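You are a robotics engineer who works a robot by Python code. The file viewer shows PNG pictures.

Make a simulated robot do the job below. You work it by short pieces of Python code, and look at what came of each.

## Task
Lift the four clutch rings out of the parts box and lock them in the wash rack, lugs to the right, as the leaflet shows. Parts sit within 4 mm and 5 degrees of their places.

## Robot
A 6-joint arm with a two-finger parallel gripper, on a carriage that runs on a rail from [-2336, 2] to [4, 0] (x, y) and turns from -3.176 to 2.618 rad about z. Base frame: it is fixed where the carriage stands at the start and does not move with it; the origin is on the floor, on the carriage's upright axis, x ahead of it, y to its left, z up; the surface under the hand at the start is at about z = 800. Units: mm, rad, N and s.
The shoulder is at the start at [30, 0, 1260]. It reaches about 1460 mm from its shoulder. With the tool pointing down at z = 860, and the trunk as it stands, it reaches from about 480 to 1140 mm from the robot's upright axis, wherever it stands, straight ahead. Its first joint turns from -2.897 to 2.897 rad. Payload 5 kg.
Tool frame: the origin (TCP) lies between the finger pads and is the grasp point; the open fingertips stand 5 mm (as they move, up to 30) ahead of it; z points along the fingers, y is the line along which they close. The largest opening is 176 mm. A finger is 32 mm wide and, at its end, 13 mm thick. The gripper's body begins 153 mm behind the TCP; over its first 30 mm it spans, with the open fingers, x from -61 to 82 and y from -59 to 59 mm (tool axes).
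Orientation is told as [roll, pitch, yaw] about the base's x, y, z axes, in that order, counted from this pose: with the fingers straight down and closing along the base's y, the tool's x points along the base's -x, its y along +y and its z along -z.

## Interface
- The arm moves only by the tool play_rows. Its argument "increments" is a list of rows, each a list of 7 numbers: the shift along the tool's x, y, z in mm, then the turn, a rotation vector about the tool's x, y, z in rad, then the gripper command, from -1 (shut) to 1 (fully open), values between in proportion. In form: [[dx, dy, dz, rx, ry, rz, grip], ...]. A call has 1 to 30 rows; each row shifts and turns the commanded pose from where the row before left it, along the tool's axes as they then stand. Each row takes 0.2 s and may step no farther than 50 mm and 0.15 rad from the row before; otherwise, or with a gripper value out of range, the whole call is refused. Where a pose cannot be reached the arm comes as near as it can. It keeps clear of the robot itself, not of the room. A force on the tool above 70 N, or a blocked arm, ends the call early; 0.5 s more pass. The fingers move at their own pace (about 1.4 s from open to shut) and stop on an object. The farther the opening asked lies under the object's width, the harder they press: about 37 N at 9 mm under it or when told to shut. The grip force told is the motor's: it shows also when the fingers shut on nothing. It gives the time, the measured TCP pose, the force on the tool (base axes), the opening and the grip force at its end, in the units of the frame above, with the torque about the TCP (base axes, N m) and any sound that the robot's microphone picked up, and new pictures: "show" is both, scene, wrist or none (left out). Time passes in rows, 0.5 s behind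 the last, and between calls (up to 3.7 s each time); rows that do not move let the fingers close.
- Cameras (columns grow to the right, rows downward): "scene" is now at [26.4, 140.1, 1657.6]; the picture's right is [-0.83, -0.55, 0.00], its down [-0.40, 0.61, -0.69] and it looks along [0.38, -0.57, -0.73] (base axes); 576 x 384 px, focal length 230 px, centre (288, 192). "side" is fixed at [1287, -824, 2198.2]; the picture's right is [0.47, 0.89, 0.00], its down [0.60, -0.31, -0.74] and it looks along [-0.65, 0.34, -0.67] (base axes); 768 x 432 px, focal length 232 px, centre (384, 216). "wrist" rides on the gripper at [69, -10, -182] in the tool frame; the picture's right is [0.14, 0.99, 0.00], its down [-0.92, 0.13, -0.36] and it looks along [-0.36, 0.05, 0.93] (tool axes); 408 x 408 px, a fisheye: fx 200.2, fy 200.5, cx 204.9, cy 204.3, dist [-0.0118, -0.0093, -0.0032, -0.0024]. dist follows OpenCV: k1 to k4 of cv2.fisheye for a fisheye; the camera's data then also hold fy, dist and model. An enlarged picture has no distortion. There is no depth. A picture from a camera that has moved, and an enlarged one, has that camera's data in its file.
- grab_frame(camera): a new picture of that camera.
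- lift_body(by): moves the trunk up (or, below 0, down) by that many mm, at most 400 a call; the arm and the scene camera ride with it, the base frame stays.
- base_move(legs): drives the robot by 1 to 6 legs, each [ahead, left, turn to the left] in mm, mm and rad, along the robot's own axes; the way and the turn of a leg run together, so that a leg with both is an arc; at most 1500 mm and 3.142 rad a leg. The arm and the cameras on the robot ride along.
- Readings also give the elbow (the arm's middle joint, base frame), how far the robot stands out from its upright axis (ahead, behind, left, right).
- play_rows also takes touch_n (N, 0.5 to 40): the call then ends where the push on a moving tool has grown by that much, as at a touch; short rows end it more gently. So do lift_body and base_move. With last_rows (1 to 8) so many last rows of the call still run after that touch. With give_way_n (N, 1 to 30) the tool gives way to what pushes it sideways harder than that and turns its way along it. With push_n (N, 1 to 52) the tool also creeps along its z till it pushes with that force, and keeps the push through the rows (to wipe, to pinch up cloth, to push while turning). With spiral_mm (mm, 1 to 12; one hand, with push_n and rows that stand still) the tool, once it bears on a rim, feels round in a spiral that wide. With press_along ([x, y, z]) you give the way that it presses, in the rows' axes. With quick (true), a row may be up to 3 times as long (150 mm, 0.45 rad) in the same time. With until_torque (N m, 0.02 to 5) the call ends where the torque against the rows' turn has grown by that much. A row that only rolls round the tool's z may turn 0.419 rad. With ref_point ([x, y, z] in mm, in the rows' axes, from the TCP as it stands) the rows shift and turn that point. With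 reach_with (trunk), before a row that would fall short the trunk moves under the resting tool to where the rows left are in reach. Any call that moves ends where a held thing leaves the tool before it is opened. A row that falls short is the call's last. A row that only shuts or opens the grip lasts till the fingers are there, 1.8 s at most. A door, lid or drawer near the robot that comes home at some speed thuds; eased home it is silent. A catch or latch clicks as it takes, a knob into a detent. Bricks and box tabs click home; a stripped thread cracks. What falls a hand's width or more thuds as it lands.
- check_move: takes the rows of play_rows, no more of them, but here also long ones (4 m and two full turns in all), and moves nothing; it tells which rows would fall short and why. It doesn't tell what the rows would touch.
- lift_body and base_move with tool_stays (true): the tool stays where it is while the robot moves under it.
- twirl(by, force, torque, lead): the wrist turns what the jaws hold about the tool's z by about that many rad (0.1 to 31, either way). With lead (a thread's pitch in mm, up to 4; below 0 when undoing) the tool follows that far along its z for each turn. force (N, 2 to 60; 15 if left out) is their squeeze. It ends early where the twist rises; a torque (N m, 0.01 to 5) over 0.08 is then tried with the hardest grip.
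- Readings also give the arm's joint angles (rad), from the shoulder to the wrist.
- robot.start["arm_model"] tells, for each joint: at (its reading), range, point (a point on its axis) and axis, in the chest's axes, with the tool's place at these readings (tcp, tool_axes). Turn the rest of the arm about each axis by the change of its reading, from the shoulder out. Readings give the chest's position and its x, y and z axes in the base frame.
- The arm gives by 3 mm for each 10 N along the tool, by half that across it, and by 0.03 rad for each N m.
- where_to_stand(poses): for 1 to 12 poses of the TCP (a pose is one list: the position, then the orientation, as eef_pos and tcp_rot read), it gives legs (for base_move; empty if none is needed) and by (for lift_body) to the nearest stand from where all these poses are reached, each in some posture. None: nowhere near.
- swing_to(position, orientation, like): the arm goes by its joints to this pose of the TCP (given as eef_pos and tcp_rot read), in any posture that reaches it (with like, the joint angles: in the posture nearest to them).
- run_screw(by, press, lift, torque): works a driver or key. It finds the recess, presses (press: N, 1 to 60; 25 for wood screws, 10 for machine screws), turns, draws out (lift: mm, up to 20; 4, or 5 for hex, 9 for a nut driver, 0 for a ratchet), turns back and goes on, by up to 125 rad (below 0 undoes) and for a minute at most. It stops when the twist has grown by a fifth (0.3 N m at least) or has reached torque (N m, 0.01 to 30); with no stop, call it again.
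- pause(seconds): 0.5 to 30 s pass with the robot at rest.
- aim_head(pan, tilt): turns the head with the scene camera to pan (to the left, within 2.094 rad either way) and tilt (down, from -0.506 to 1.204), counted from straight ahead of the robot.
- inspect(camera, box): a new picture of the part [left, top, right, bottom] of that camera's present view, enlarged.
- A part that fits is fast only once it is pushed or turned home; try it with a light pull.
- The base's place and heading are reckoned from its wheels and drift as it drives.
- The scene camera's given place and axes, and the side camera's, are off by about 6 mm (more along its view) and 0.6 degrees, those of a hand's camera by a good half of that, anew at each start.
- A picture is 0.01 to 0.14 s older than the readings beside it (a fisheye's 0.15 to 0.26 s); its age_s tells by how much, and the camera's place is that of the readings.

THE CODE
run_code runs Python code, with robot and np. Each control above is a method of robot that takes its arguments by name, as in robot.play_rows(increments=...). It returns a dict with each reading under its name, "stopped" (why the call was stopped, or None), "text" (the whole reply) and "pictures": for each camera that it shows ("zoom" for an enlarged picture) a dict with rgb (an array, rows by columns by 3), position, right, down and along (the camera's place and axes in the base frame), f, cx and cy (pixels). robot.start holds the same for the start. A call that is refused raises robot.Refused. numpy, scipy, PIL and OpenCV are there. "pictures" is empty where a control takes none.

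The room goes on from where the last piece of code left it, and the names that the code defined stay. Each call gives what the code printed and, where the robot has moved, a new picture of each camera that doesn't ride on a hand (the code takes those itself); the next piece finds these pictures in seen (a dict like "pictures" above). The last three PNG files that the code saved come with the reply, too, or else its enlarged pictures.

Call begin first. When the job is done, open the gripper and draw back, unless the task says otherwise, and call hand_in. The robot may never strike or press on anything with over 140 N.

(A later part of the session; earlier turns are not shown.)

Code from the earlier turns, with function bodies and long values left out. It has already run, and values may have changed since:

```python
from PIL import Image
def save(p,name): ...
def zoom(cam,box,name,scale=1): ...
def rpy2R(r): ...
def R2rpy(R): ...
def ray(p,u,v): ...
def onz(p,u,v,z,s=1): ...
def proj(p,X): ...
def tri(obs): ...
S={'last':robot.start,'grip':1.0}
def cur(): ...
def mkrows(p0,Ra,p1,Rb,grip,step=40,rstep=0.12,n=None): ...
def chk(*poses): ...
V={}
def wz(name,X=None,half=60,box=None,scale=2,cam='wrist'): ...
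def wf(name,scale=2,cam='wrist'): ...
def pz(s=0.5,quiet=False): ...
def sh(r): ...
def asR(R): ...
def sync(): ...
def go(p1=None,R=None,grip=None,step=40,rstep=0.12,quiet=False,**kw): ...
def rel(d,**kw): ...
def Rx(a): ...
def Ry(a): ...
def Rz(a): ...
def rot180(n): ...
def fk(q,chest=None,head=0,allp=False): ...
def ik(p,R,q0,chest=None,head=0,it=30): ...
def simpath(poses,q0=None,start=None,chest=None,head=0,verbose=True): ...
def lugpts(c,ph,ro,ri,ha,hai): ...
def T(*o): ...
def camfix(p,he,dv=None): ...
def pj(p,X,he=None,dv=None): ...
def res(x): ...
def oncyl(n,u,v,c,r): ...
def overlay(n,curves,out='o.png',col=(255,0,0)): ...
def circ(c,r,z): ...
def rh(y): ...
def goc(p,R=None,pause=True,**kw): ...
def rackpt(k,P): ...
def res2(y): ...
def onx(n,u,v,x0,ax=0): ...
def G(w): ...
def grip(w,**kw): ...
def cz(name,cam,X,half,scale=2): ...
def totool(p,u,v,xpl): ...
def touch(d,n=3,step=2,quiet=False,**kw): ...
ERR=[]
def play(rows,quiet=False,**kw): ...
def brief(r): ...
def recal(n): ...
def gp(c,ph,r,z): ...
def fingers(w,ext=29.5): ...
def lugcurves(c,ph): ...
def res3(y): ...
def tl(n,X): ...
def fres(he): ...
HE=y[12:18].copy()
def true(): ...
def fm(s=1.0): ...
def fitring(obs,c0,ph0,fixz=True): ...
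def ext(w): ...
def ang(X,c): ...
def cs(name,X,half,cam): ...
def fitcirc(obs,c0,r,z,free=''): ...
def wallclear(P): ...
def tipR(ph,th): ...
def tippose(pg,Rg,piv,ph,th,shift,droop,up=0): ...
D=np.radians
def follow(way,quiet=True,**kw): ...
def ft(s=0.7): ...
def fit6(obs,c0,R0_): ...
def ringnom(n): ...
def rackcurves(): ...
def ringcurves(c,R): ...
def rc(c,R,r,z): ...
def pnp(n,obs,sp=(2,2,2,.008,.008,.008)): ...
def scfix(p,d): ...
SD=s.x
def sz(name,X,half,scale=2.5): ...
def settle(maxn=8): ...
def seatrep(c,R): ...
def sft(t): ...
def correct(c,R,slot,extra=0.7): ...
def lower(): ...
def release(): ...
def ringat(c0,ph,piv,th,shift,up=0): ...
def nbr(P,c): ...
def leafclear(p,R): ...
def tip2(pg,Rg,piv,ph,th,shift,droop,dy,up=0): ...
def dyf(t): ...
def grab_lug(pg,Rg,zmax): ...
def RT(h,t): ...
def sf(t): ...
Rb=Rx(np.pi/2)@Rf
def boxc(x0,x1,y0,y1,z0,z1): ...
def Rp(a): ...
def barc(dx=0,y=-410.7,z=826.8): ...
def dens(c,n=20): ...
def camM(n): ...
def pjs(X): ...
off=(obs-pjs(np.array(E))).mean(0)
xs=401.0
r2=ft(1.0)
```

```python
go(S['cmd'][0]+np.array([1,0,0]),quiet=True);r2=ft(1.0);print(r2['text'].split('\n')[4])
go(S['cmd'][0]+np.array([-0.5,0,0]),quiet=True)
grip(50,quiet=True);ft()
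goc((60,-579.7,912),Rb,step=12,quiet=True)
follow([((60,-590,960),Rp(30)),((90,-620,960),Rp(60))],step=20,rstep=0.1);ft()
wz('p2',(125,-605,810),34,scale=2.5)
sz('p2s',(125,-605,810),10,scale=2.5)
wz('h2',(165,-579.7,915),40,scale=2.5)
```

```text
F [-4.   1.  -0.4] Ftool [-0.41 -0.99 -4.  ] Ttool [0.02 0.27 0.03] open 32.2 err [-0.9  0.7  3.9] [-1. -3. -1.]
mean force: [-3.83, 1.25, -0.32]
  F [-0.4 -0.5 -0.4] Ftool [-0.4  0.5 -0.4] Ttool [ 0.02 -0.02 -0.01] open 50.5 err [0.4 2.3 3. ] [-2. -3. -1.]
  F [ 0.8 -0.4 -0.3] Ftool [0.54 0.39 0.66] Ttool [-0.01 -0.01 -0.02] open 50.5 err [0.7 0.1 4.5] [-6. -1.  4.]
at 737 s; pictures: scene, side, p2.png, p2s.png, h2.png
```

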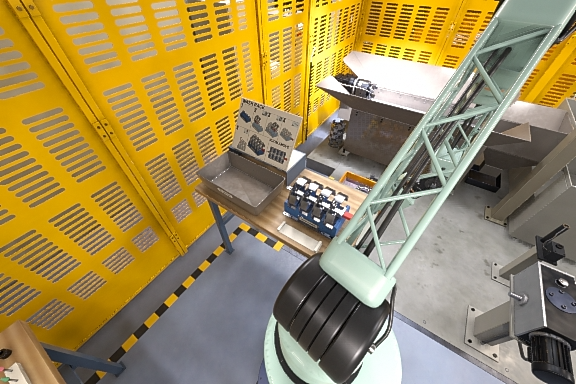

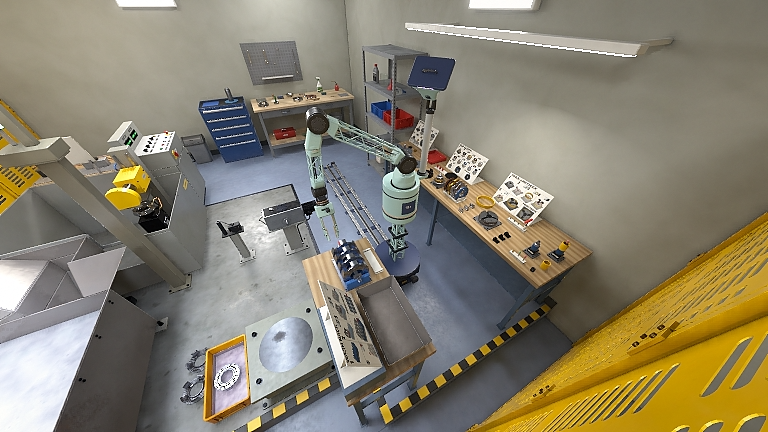

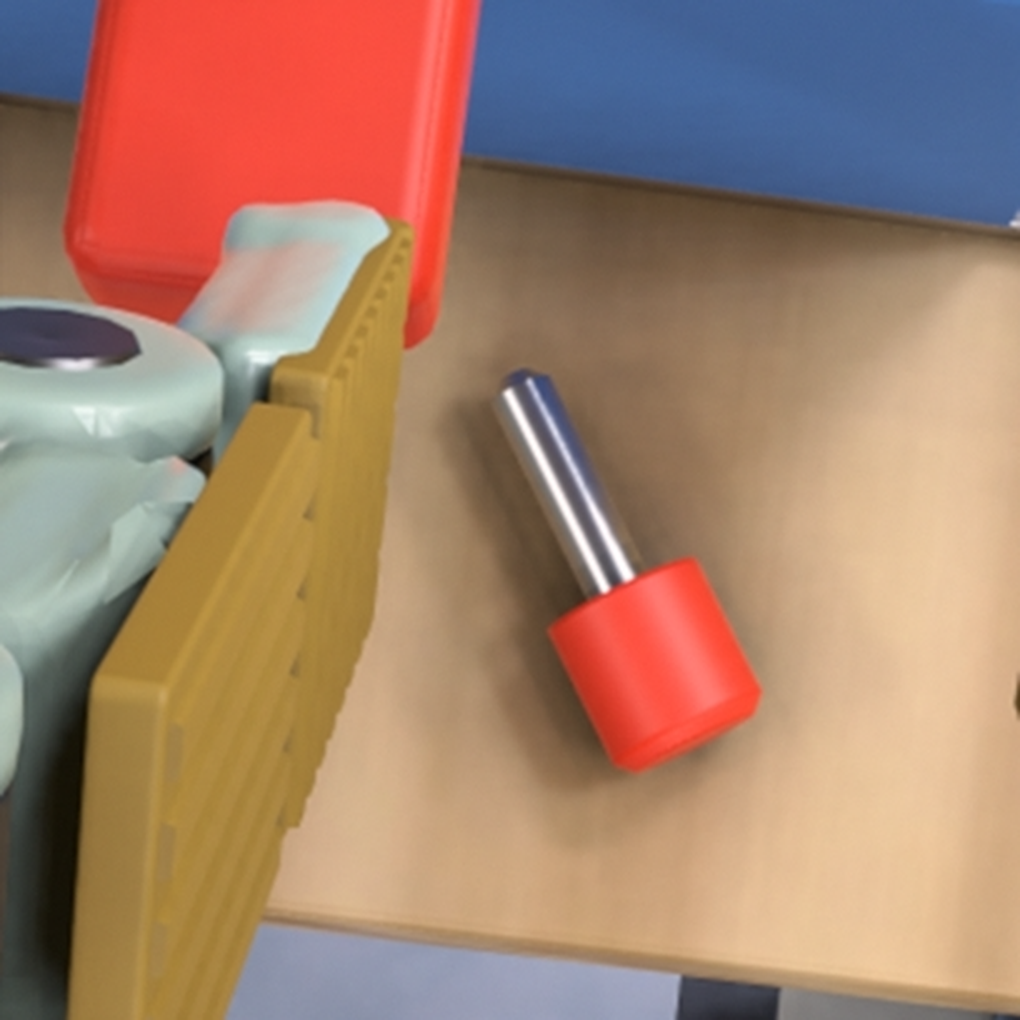

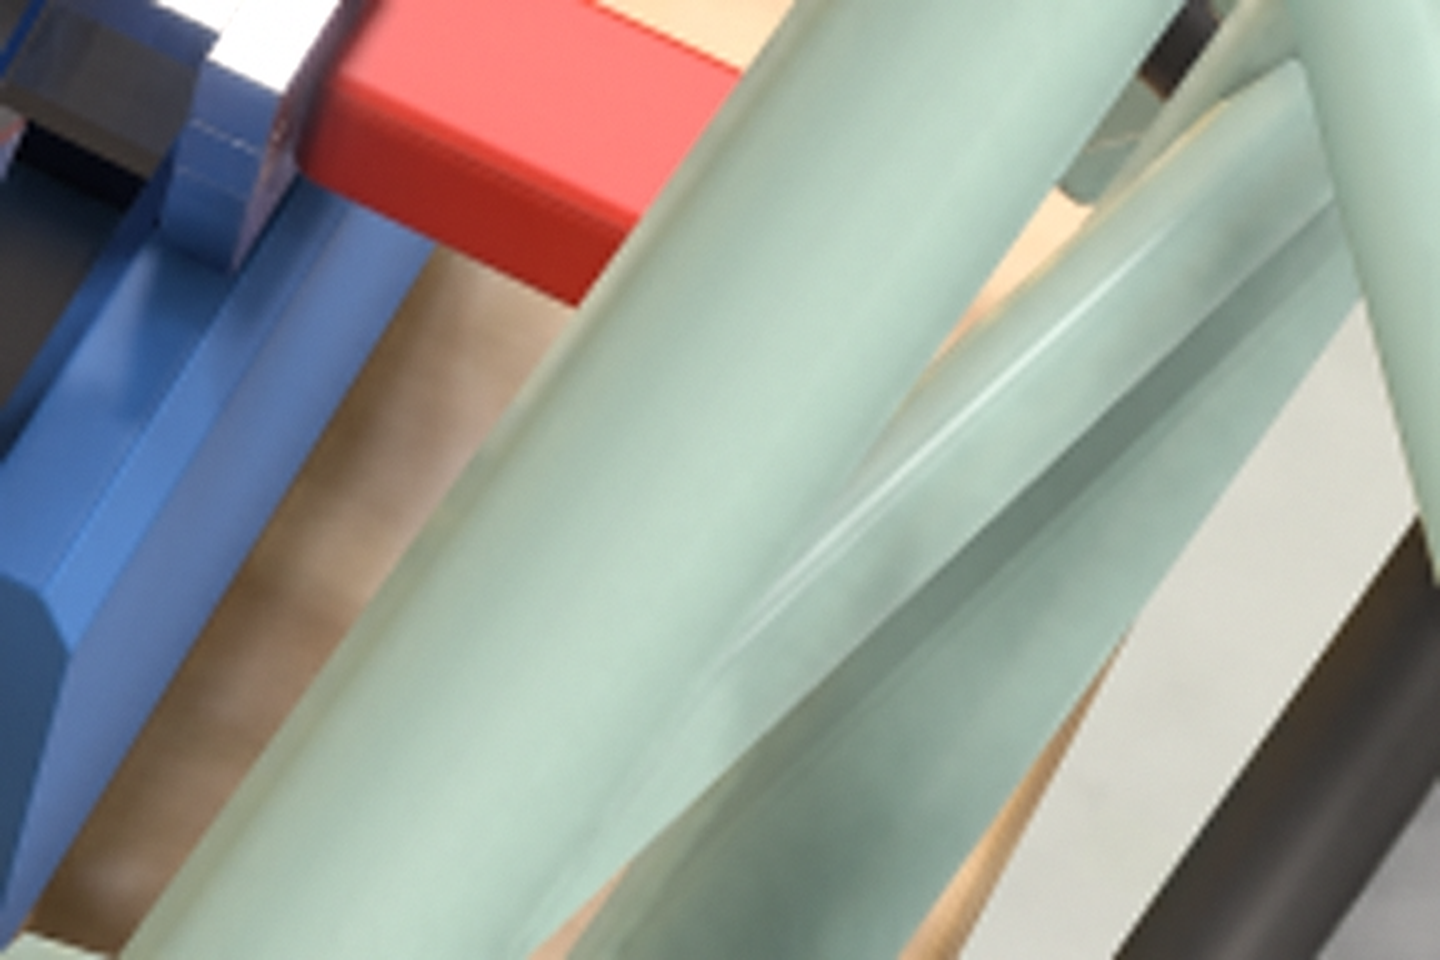

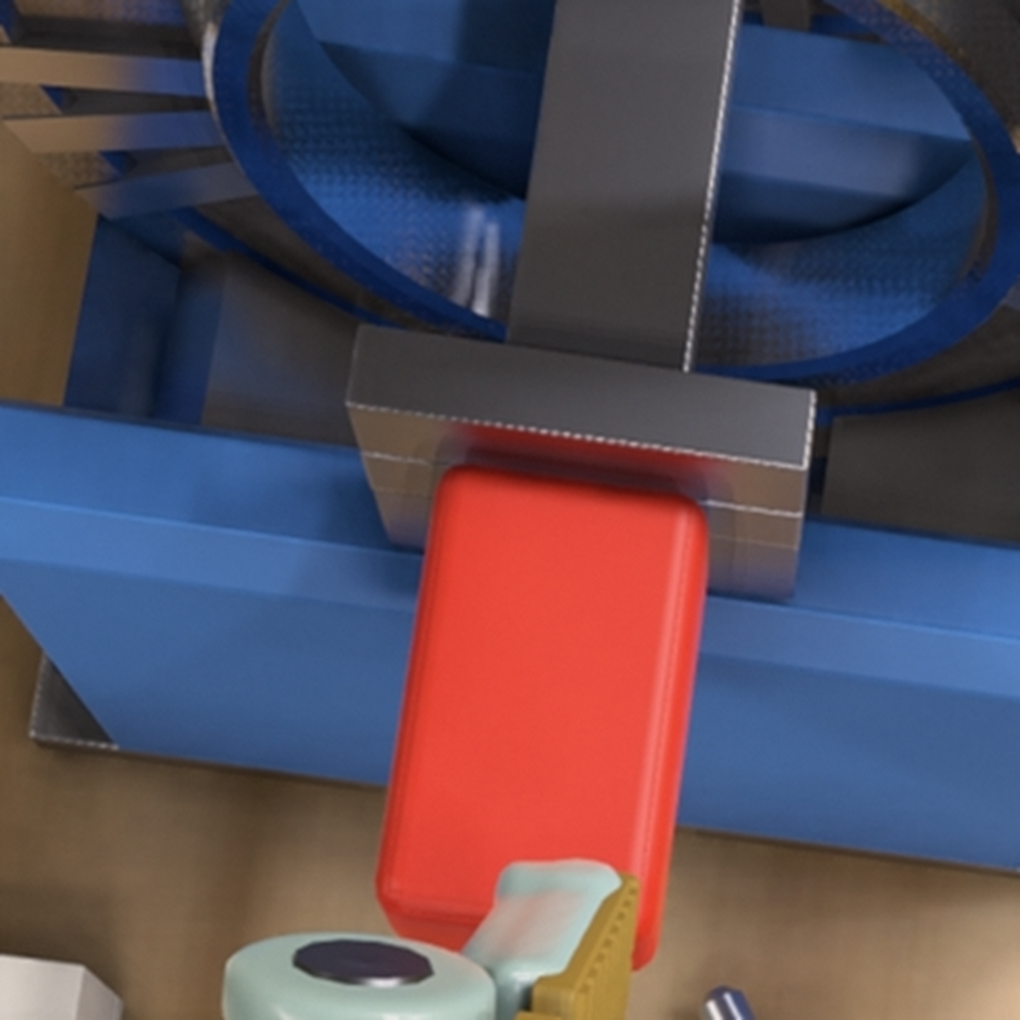

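```python
V['h2']['dv']=pnp('h2',{'RNp':(360,323),'RFp':(816,390),'RNm':(348,404),'RFm':(809,467)})
V['p2']['dv']=V['h2']['dv']
q=V['b10s'];s=q['s'];c=camfix(V['p2'],HE)
PP=[]
for (u,v),(a,b) in(((523,374),(730,871)),((622,594),(903,871)),((690,730),(1025,873))):
    X,e=tri([(c,u,v,2.5),(q,a-off[0],b-off[1],s)]);PP.append(X);print(X,e)
PP=np.array(PP);d=PP[0]-PP[2];print(np.linalg.norm(d),np.linalg.norm(PP[1]-PP[2]),np.degrees(np.arctan2(d[1],d[0])),np.degrees(np.arcsin(d[2]/np.linalg.norm(d))))
for z in (811,):
    A=[onx('p2',u,v,z,2) for u,v in((523,370),(549,630),(695,559),(617,765),(761,692),(583,597),(642,568),(495,405),(553,378))];print(np.round(A,1))
    print(np.linalg.norm(A[1]-A[2]),np.linalg.norm(A[3]-A[4]),np.linalg.norm(A[5]-A[6]),np.linalg.norm(A[7]-A[8]))
```

```text
dv [-1.28  0.78  0.08] [2.32 3.44 0.23] res [ 0.  1.  2. -1. -1. -1. -1.  1.]
[ 142.04 -601.    810.84] [0.41, 0.41]
[ 117.13 -616.08  812.19] [0.09, 0.09]
[ 100.72 -625.85  814.01] [0.9, 0.9]
48.315102579475436 19.186605117984662 31.023125819087955 -3.7731176140890255
[[ 142.9 -601.   811. ]
 [ 111.8 -608.   811. ]
 [ 122.5 -624.3  811. ]
 [  96.8 -617.9  811. ]
 [ 107.5 -634.   811. ]
 [ 116.3 -611.5  811. ]
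 [ 120.7 -618.1  811. ]
 [ 138.2 -598.2  811. ]
 [ 142.4 -604.7  811. ]]
19.517532258385472 19.311155408173946 7.90579004998286 7.7513998630934635
at 737 s; pictures: none, as the robot has not moved
```

```python
print(np.round(ERR[-6:],1));recal(3)
psi=31.5;phi=15
dpin=Rz(D(psi))@np.array([1.,0,0]);HC=np.array([108.8,-621.2,810.])
RPk=Rz(D(psi))@Rp(phi)
corner=HC+dpin*2+np.array([0,0,-7.5])
Ppk=corner-RPk@np.array([-16,0,29.5]);print('pick',Ppk)
HCt=RPk.T@(HC-Ppk);print('head in tool',HCt,RPk.T@dpin)
for ps in (0,-15,15):
    RI=Rz(D(ps))@Rp(90+phi);Pin=np.array([478.2,-579.7,921])-RI@HCt;print(ps,Pin,RI@RPk.T@dpin)
    ok,q=simpath([((40,-650,930),Rz(D(15))@Rp(35)),(Ppk-dpin*40+[0,0,25],RPk),(Ppk,RPk),(Ppk-dpin*50+[0,0,40],RPk),((50,-650,1080),Rz(D(15))@Rp(35)),((300,-620,1100),Rp(60)),(Pin+[0,0,150],RI),(Pin,RI)])
```

```text
[[-1.8  0.1  4.8 -0.9  3.7 -2.4]
 [-0.9  0.7  3.9 -1.3  3.6 -0.4]
 [-0.4  0.8  3.9 -1.7  4.5 -2.4]
 [ 0.6  2.4  3.  -1.3  3.6 -4.4]
 [ 0.9 -0.3  3.5 -1.2  4.6 -3.4]
 [ 0.7 -0.3  4.  -2.6  0.6 -8.1]]
recal [ 0.75  0.6   3.5  -1.7   2.94 -5.3 ] sd [0.11 1.27 0.41 0.63 1.71 2.01]
pick [  89.74 -632.88  825.59]
head in tool [-9.27 -0.   25.63] [0.26 0.   0.97]
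0 [ 493.79 -579.7   943.35] [ 0.  0. -1.]
  -> [  40. -650.  930.] q [1.91 1.19 1.74 0.87 1.09 0.2 ] margin 0.46 min|q5| 0.58 maxjump 0.06 err 0.0000
  -> [  55.63 -653.78  850.59] q [1.86 1.52 1.26 0.7  1.58 0.24] margin 0.43 min|q5| 1.14 maxjump 0.06 err 0.0000
  -> [  89.74 -632.88  825.59] q [1.83 1.54 1.31 0.73 1.52 0.2 ] margin 0.45 min|q5| 1.52 maxjump 0.03 err 0.0000
  -> [  47.11 -659.    865.59] q [1.87 1.5  1.26 0.69 1.6  0.24] margin 0.41 min|q5| 1.55 maxjump 0.03 err 0.0000
  -> [  50. -650. 1080.] q [1.9  0.97 1.83 0.84 1.17 0.3 ] margin 0.46 min|q5| 1.17 maxjump 0.08 err 0.0000
  -> [ 300. -620. 1100.] q [1.4  0.72 2.16 1.28 0.54 0.52] margin 0.41 min|q5| 0.54 maxjump 0.06 err 0.0000
  -> [ 493.79 -579.7  1093.35] q [ 0.81  0.82  1.75 -0.27  0.78  2.54] margin 0.41 min|q5| 0.34 maxjump 0.21 err 0.0000
  -> [ 493.79 -579.7   943.35] q [ 0.81  1.01  1.73 -0.33  0.61  2.62] margin 0.38 min|q5| 0.61 maxjump 0.03 err 0.0000
-15 [ 493.26 -583.73  943.35] [ 0. -0. -1.]
  -> [  40. -650.  930.] q [1.91 1.19 1.74 0.87 1.09 0.2 ] margin 0.46 min|q5| 0.58 maxjump 0.06 err 0.0000
  -> [  55.63 -653.78  850.59] q [1.86 1.52 1.26 0.7  1.58 0.24] margin 0.43 min|q5| 1.14 maxjump 0.06 err 0.0000
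  -> [  89.74 -632.88  825.59] q [1.83 1.54 1.31 0.73 1.52 0.2 ] margin 0.45 min|q5| 1.52 maxjump 0.03 err 0.0000
  -> [  47.11 -659.    865.59] q [1.87 1.5  1.26 0.69 1.6  0.24] margin 0.41 min|q5| 1.55 maxjump 0.03 err 0.0000
  -> [  50. -650. 1080.] q [1.9  0.97 1.83 0.84 1.17 0.3 ] margin 0.46 min|q5| 1.17 maxjump 0.08 err 0.0000
  -> [ 300. -620. 1100.] q [1.4  0.72 2.16 1.28 0.54 0.52] margin 0.41 min|q5| 0.54 maxjump 0.06 err 0.0000
  -> [ 493.26 -583.73 1093.35] q [ 0.84  0.83  1.7  -0.19  0.84  2.71] margin 0.29 min|q5| 0.35 maxjump 0.22 err 0.0000
  -> [ 493.26 -583.73  943.35] q [ 0.84  1.02  1.69 -0.23  0.67  2.76] margin 0.24 min|q5| 0.67 maxjump 0.03 err 0.0000
15 [ 493.26 -575.67  943.35] [ 0. -0. -1.]
  -> [  40. -650.  930.] q [1.91 1.19 1.74 0.87 1.09 0.2 ] margin 0.46 min|q5| 0.58 maxjump 0.06 err 0.0000
  -> [  55.63 -653.78  850.59] q [1.86 1.52 1.26 0.7  1.58 0.24] margin 0.43 min|q5| 1.14 maxjump 0.06 err 0.0000
  -> [  89.74 -632.88  825.59] q [1.83 1.54 1.31 0.73 1.52 0.2 ] margin 0.45 min|q5| 1.52 maxjump 0.03 err 0.0000
  -> [  47.11 -659.    865.59] q [1.87 1.5  1.26 0.69 1.6  0.24] margin 0.41 min|q5| 1.55 maxjump 0.03 err 0.0000
  -> [  50. -650. 1080.] q [1.9  0.97 1.83 0.84 1.17 0.3 ] margin 0.46 min|q5| 1.17 maxjump 0.08 err 0.0000
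  -> [ 300. -620. 1100.] q [1.4  0.72 2.16 1.28 0.54 0.52] margin 0.41 min|q5| 0.54 maxjump 0.06 err 0.0000
  -> [ 493.26 -575.67 1093.35] q [ 0.79  0.8   1.8  -0.35  0.71  2.38] margin 0.42 min|q5| 0.34 maxjump 0.19 err 0.0000
  -> [ 493.26 -575.67  943.35] q [ 0.79  0.99  1.78 -0.45  0.54  2.5 ] margin 0.50 min|q5| 0.54 maxjump 0.03 err 0.0000
at 737 s; pictures: none, as the robot has not moved
```

```python
grip(44,quiet=True)
follow([((40,-650,930),Rz(D(15))@Rp(35)),(Ppk-dpin*40+[0,0,25],RPk)],step=15,rstep=0.07);ft()
goc(Ppk-dpin*22+[0,0,8],RPk,step=5,quiet=True);ft()
def pinc(hc,d):
    d=d/np.linalg.norm(d);e1=np.cross(d,[0,1,0.1]);e1/=np.linalg.norm(e1);e2=np.cross(d,e1);t=np.linspace(0,6.2832,33)
    return [hc+d*a+r*(np.cos(t)[:,None]*e1+np.sin(t)[:,None]*e2) for a,r in((-8.5,9.8),(9.7,9.8),(37.5,4),(39.5,2.2))]
wz('p3',HC,40,scale=2.5);overlay('p3',pinc(HC,dpin)+fingers(44,30),'p3o.png',(0,255,0))
sz('p3s',HC,12,scale=2)
```

```text
F [ 0.8 -0.7  0.5] Ftool [0.57 1.01 0.17] Ttool [ 0.03  0.05 -0.  ] open 44.5 err [ 0.8 -1.2  1.3] [5. 1. 3.]
  F [0.3 0.4 0.1] Ftool [ 0.22 -0.18  0.42] Ttool [-0.01 -0.04  0.  ] open 44.5 err [-0.4  0.8  1.6] [5. 1. 3.]
at 745 s; pictures: scene, side, p3.png, p3o.png, p3s.png
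```

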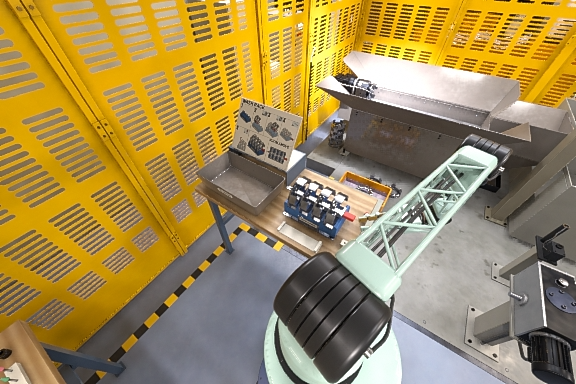

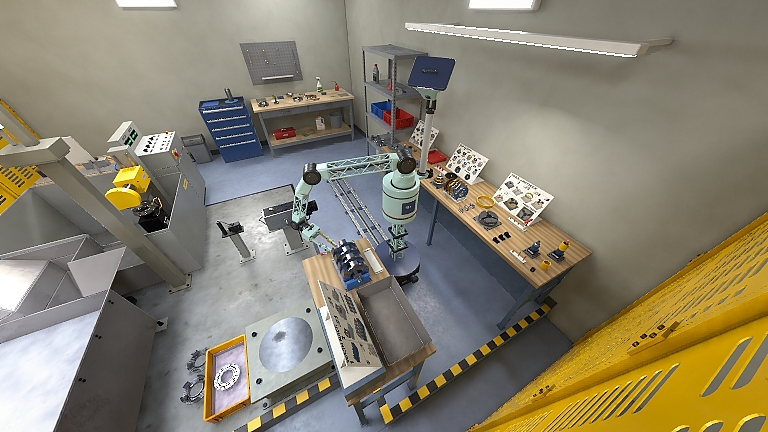

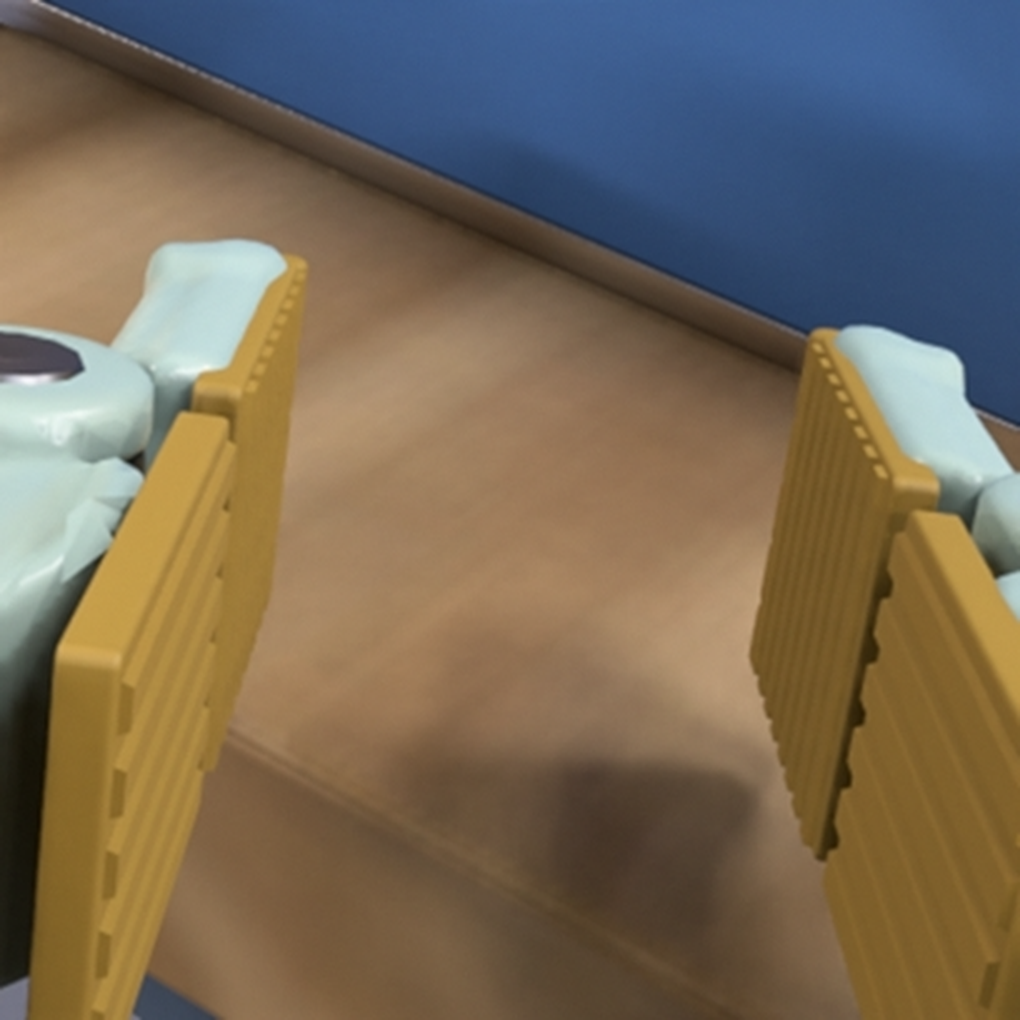

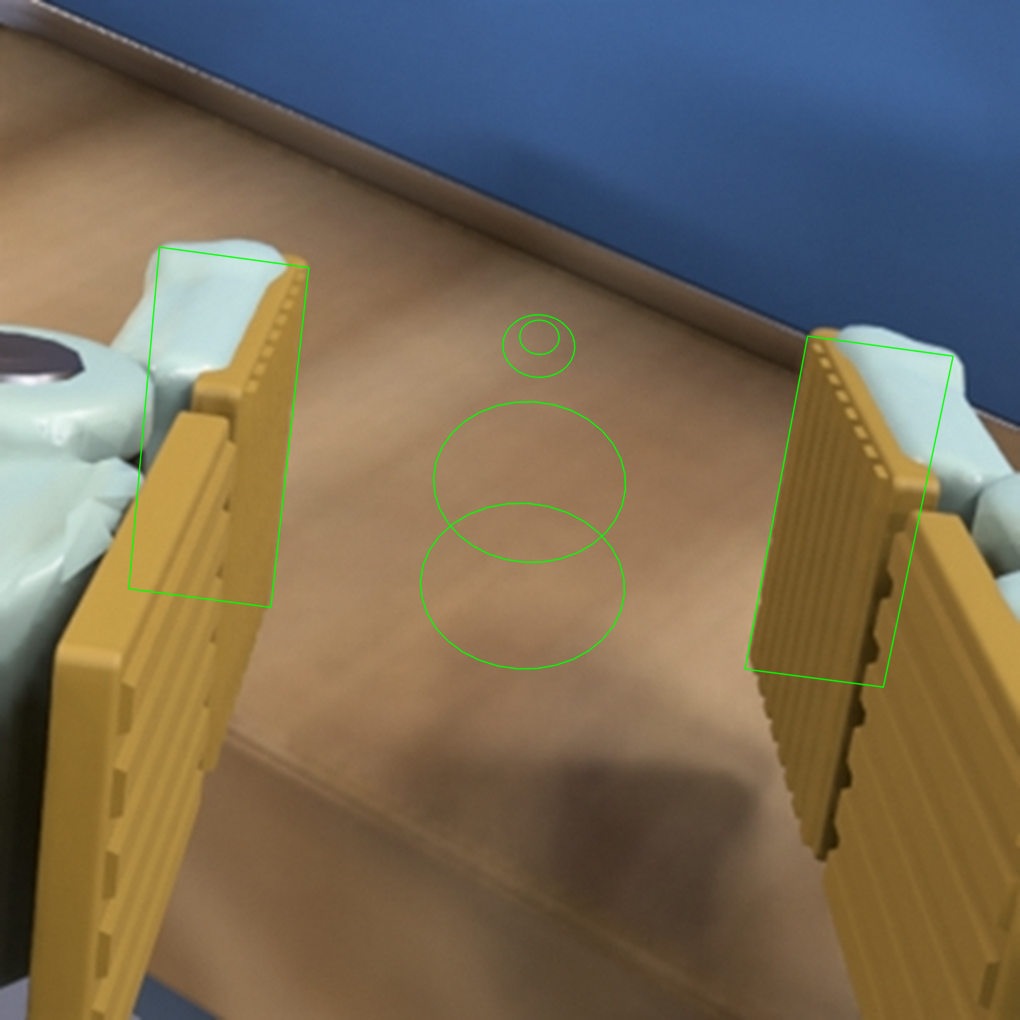

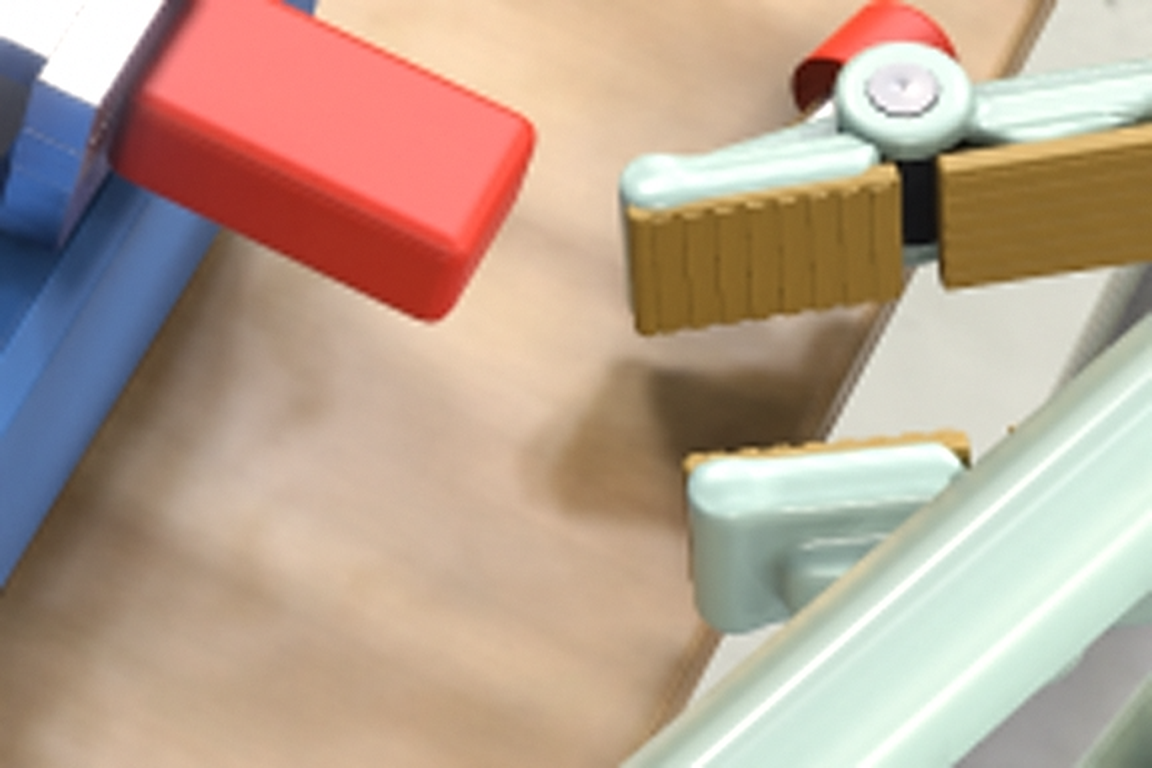

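```python
print(S['last']['text'][:300])
sz('p4s',(105,-680,810),20,scale=2)
wf('p4w')
cz('p4d','side',(105,-680,810),30,scale=1.6)
```

```text
t: 744.7
eef_pos: [70.6, -643.6, 835.2]
tcp_rot: [-0.016, 1.31, -2.603]
wrist_force: [0.3, 0.4, 0.1]
mean force: [-0.03, 0.38, -0.19]
ft_torque: [-0.02, 0.03, -0.01]
opening: 44.5
gripper_force: 0.1
joint angles: [1.848, 1.536, 0.0, 1.272, 0.707, 1.56, 0.225]
elbow: [-146.5, -622.1, 1348.5]
trunk tr
at 745 s; pictures: p4s.png, p4w.png, p4d.png
```

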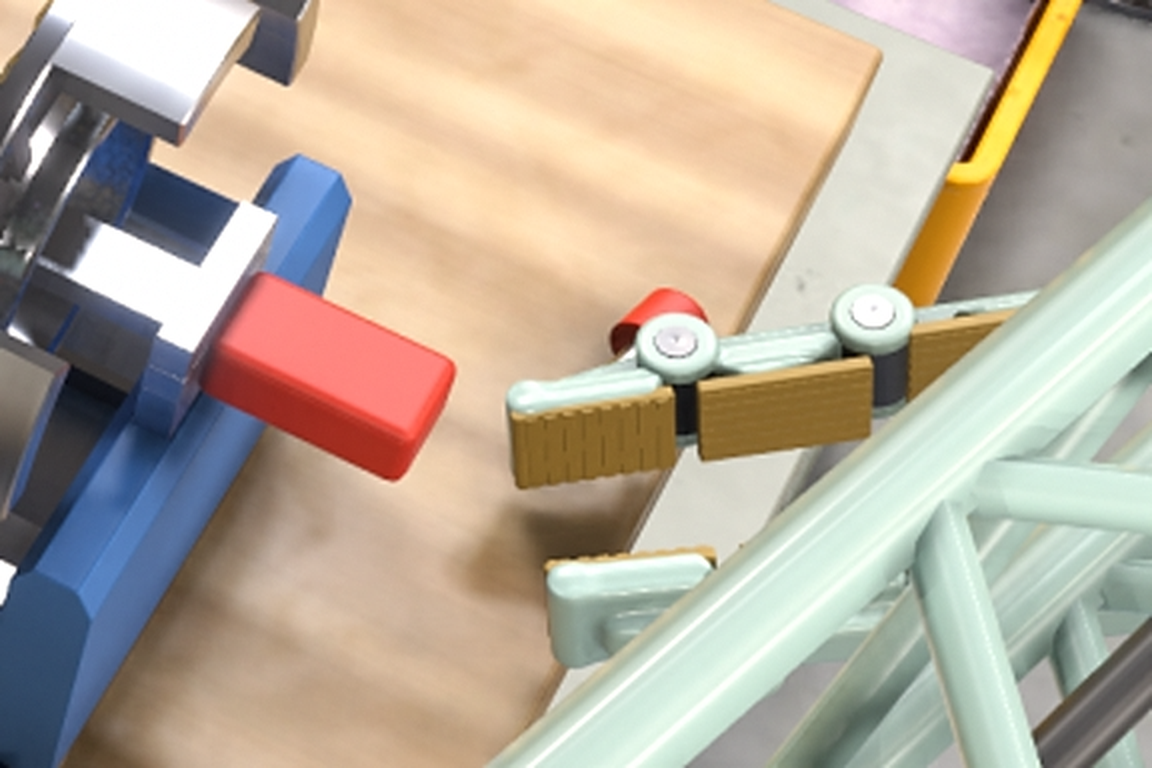

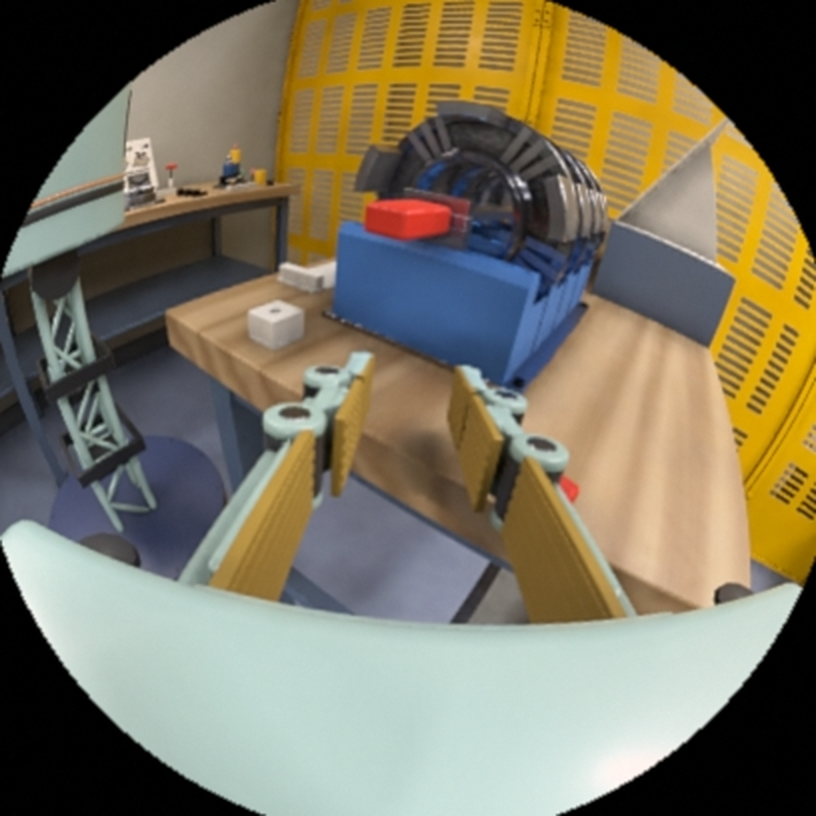

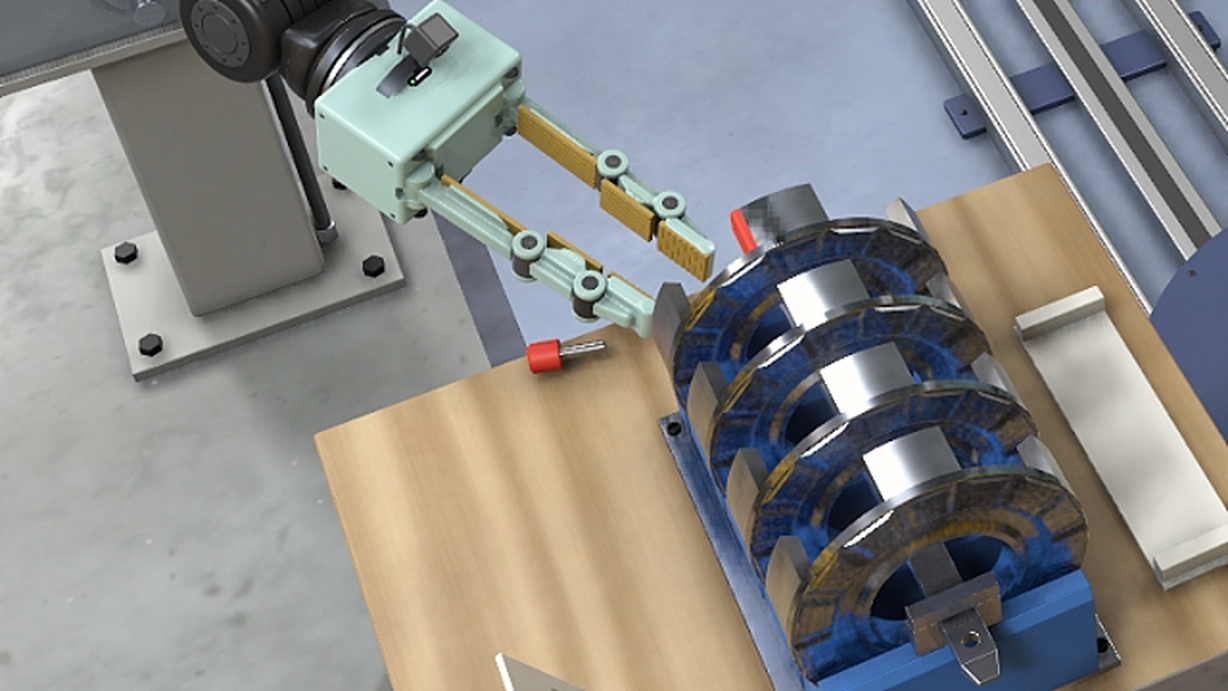

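```python
sd=V['p4d'];X=onz(sd,545,355,810,1.6);print('side est head',X,onz(sd,605,344,810,1.6))
cz('p5a','side',X,8,scale=1.0)
goc(S['cmd'][0]+np.array([0,0,70]),RPk,step=10,quiet=True)
cz('p5b','side',X,8,scale=1.0)
pz(3,True)
cz('p5c','side',X,8,scale=1.0)
Image.fromarray(np.vstack([np.array(Image.open(n+'.png')) for n in('p5a','p5b','p5c')])).save('p5.png')
sz('p5s',(100,-700,810),14,scale=2.5)
wf('p5w')
```

```text
side est head [  93.16 -724.24  810.  ] [ 102.6  -686.74  810.  ]
at 750 s; pictures: scene, side, p5.png, p5s.png, p5w.png
```

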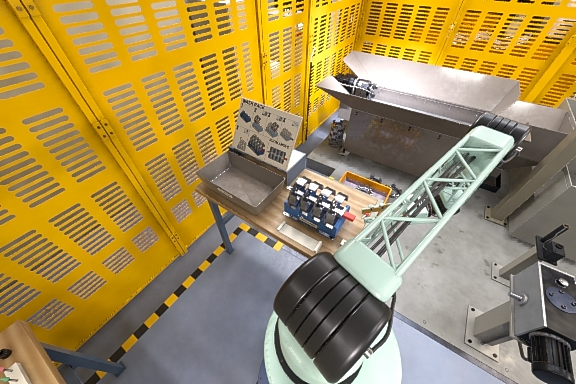

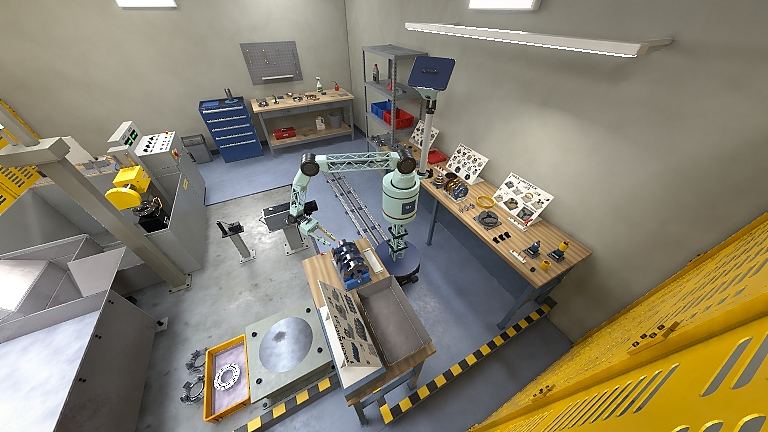

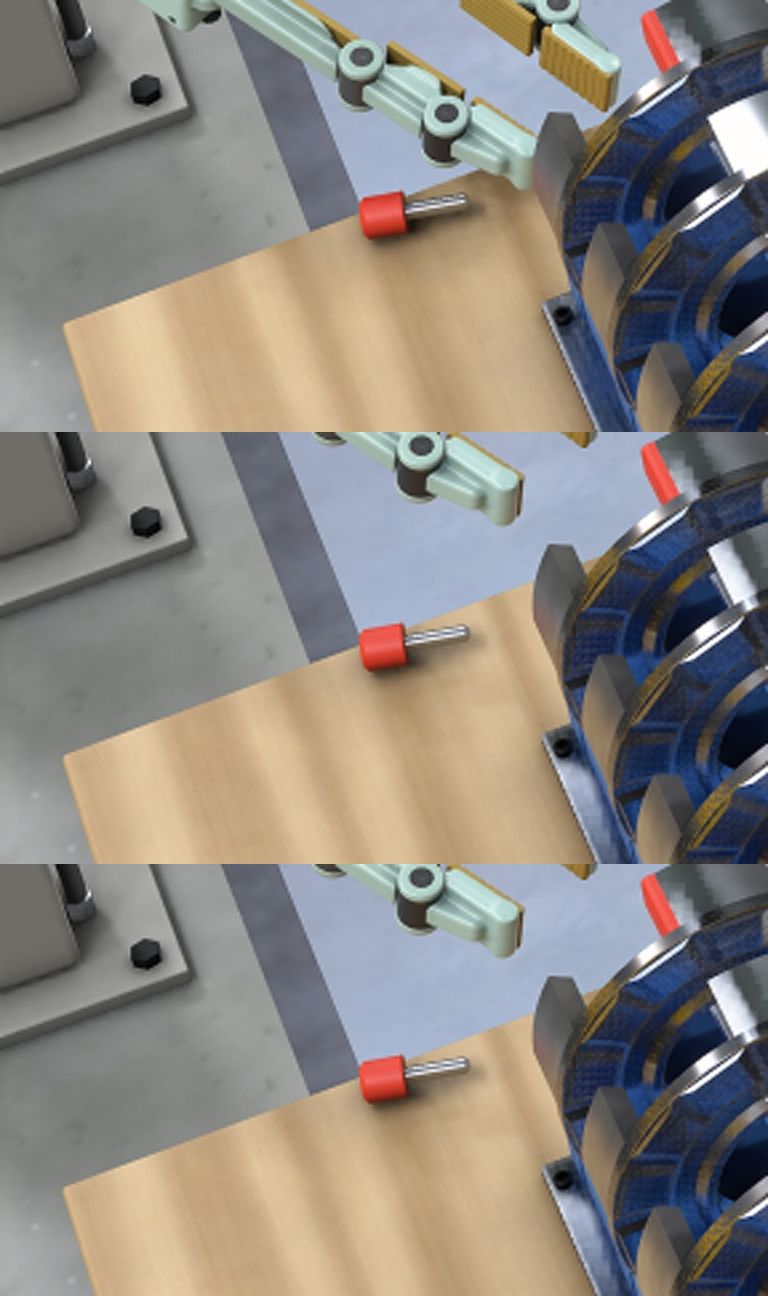

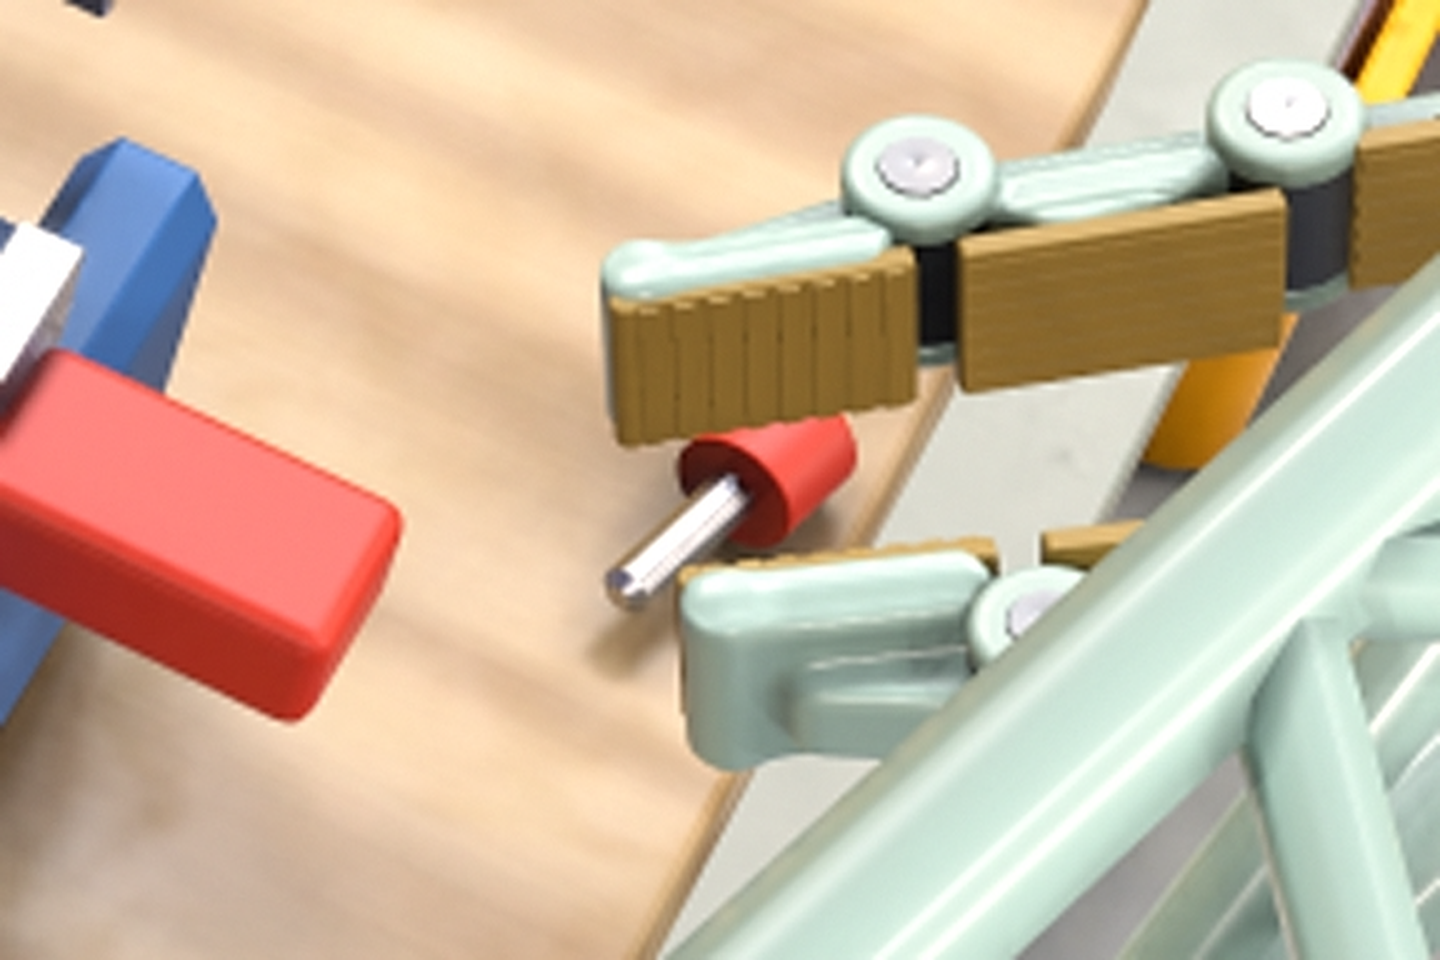

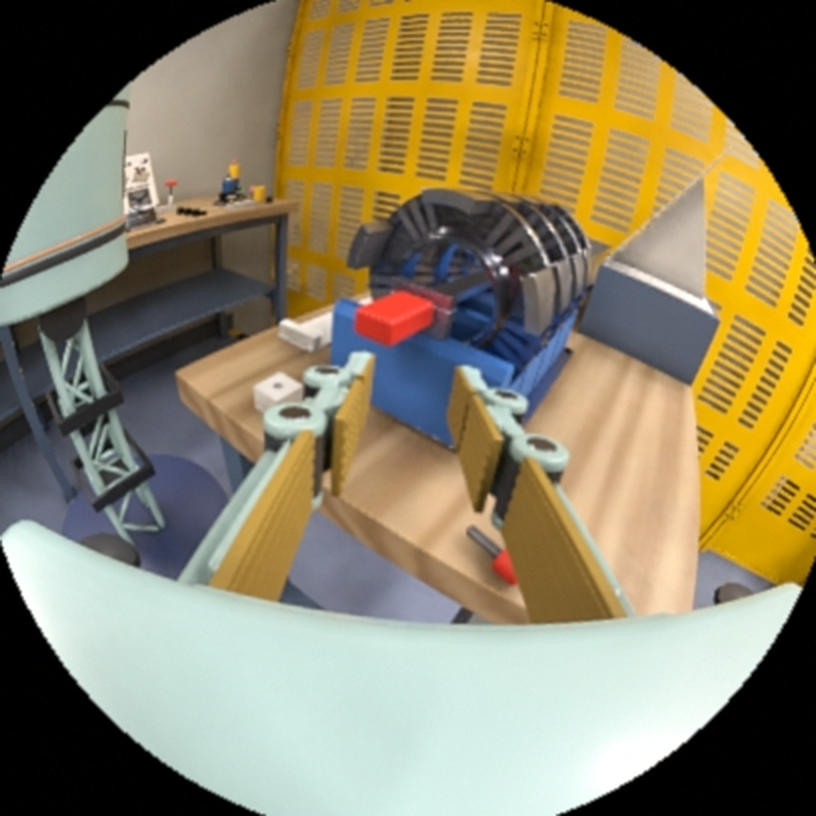

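```python
sc=scfix(seen['scene'],SD)
print('machine base',onz(sc,352,158,0,1),onz(sc,465,190,0,1))
print('hopper rim if z=1000',onz(sc,318,87,1000,1),onz(sc,530,143,1000,1))
q=V['p5s'];s=q['s']
print('scene pin',onz(q,625-off[0],588-off[1],810,s),onz(q,733-off[0],494-off[1],810,s))
psi=76;phi=25;HC=np.array([93,-722,810.])
def pickpose(HC,psi,phi,a0=0.5,b0=-7.5):
    d=Rz(D(psi))@np.array([1.,0,0]);R=Rz(D(psi))@Rp(phi);return HC+d*a0+np.array([0,0,b0])-R@np.array([-16,0,29.5]),R,d
Ppk,RPk,dpin=pickpose(HC,psi,phi);print(Ppk)
for dz in (0,-113):
    ch=np.array([-0.6,0,1372.8+dz]);q1,e=ik(S['cmd'][0],S['cmd'][1],np.array(S['last']['joint angles']),ch,0)
    print(dz);simpath([(Ppk+[0,0,80],Rz(D(psi))@Rp(45)),(Ppk+[0,0,40],RPk),(Ppk,RPk),(Ppk+[0,0,80],RPk),((50,-680,1080),Rz(D(25))@Rp(40))],q0=q1,chest=ch)
```

```text
machine base [  618.19 -2214.64     0.  ] [ -617.86 -2374.62     0.  ]
hopper rim if z=1000 [  888.66 -1618.54  1000.  ] [ -531.72 -1606.09  1000.  ]
scene pin [ 101.66 -688.69  810.  ] [  94.47 -715.25  810.  ]
[  88.29 -740.9   829.47]
0
  -> [  88.29 -740.9   909.47] q [1.57 1.33 1.14 0.17 1.44 0.15] margin 0.45 min|q5| 1.44 maxjump 0.03 err 0.0000
  -> [  88.29 -740.9   869.47] q [1.58 1.65 0.62 0.23 1.99 0.19] margin 0.02 min|q5| 1.53 maxjump 0.11 err 0.0000
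  -> [  88.29 -740.9   829.47] q [1.58 1.74 0.49 0.23 2.03 0.2 ] margin -0.02 min|q5| 2.01 maxjump 0.07 err 0.0000
  -> [  88.29 -740.9   909.47] q [1.58 1.58 0.71 0.23 1.97 0.19] margin 0.00 min|q5| 1.97 maxjump 0.07 err 0.0000
  -> [  50. -680. 1080.] q [1.83 0.98 1.7  0.68 1.21 0.37] margin 0.09 min|q5| 1.21 maxjump 0.08 err 0.0000
-113
  -> [  88.29 -740.9   909.47] q [1.57 1.19 1.22 0.17 1.51 0.17] margin 0.42 min|q5| 1.51 maxjump 0.03 err 0.0000
  -> [  88.29 -740.9   869.47] q [1.58 1.46 0.83 0.23 1.97 0.19] margin 0.04 min|q5| 1.58 maxjump 0.08 err 0.0000
  -> [  88.29 -740.9   829.47] q [1.58 1.52 0.77 0.23 1.96 0.19] margin 0.04 min|q5| 1.96 maxjump 0.03 err 0.0000
  -> [  88.29 -740.9   909.47] q [1.58 1.4  0.88 0.23 1.97 0.19] margin 0.03 min|q5| 1.96 maxjump 0.03 err 0.0000
  -> [  50. -680. 1080.] q [1.83 0.84 1.7  0.65 1.31 0.46] margin 0.07 min|q5| 1.31 maxjump 0.06 err 0.0000
at 750 s; pictures: none, as the robot has not moved
```

```python
phi=30;HC=np.array([92,-724,810.]);psi=75.5
Ppk,RPk,dpin=pickpose(HC,psi,phi);print(Ppk)
HCt=RPk.T@(HC-Ppk);RI=Rp(90+phi);Pin=np.array([478.2,-579.7,921])-RI@HCt;print(HCt,Pin)
simpath([((70,-700,930),Rz(D(55))@Rp(35)),(Ppk+[0,0,70],Rz(D(psi))@Rp(55)),(Ppk+[0,0,40],RPk),(Ppk,RPk),(Ppk+[0,0,80],RPk),((50,-680,1080),Rz(D(25))@Rp(40)),((300,-620,1100),Rp(60)),(Pin+[0,0,150],RI),(Pin,RI)])
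follow([((70,-700,930),Rz(D(55))@Rp(35)),(Ppk+[0,0,70],Rz(D(psi))@Rp(55))],step=15,rstep=0.07);ft()
wz('p6',HC+dpin*10,34,scale=2.5);overlay('p6',pinc(HC,dpin)+fingers(44,30),'p6o.png',(0,255,0))
sz('p6s',HC,12,scale=2)
```

```text
[  87.73 -740.5   831.11]
[-9.75  0.   25.32] [ 499.31 -579.7   938.05]
  -> [  70. -700.  930.] q [1.7  1.31 1.26 0.39 1.48 0.25] margin 0.46 min|q5| 1.48 maxjump 0.03 err 0.0000
  -> [  87.73 -740.5   901.11] q [1.56 1.24 1.32 0.16 1.18 0.16] margin 0.56 min|q5| 1.18 maxjump 0.04 err 0.0000
  -> [  87.73 -740.5   871.11] q [1.58 1.56 0.77 0.21 1.83 0.18] margin 0.17 min|q5| 1.26 maxjump 0.09 err 0.0000
  -> [  87.73 -740.5   831.11] q [1.58 1.64 0.69 0.22 1.85 0.18] margin 0.16 min|q5| 1.84 maxjump 0.05 err 0.0000
  -> [  87.73 -740.5   911.11] q [1.58 1.5  0.84 0.21 1.83 0.18] margin 0.17 min|q5| 1.83 maxjump 0.05 err 0.0000
  -> [  50. -680. 1080.] q [1.83 0.98 1.7  0.68 1.21 0.37] margin 0.22 min|q5| 1.21 maxjump 0.06 err 0.0000
  -> [ 300. -620. 1100.] q [1.4  0.72 2.16 1.28 0.54 0.52] margin 0.41 min|q5| 0.54 maxjump 0.06 err 0.0000
  -> [ 499.31 -579.7  1088.05] q [ 0.74  0.92  1.58 -0.39  1.07  2.67] margin 0.33 min|q5| 0.34 maxjump 0.21 err 0.0000
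  -> [ 499.31 -579.7   938.05] q [ 0.74  1.11  1.55 -0.43  0.93  2.74] margin 0.26 min|q5| 0.93 maxjump 0.03 err 0.0000
  F [-0.3 -0.1 -0.5] Ftool [-0.43 -0.27  0.31] Ttool [-0.02 -0.03 -0.  ] open 44.5 err [ 0.2 -0.9  0.8] [ 2.  0. -4.]
at 754 s; pictures: scene, side, p6.png, p6o.png, p6s.png
```

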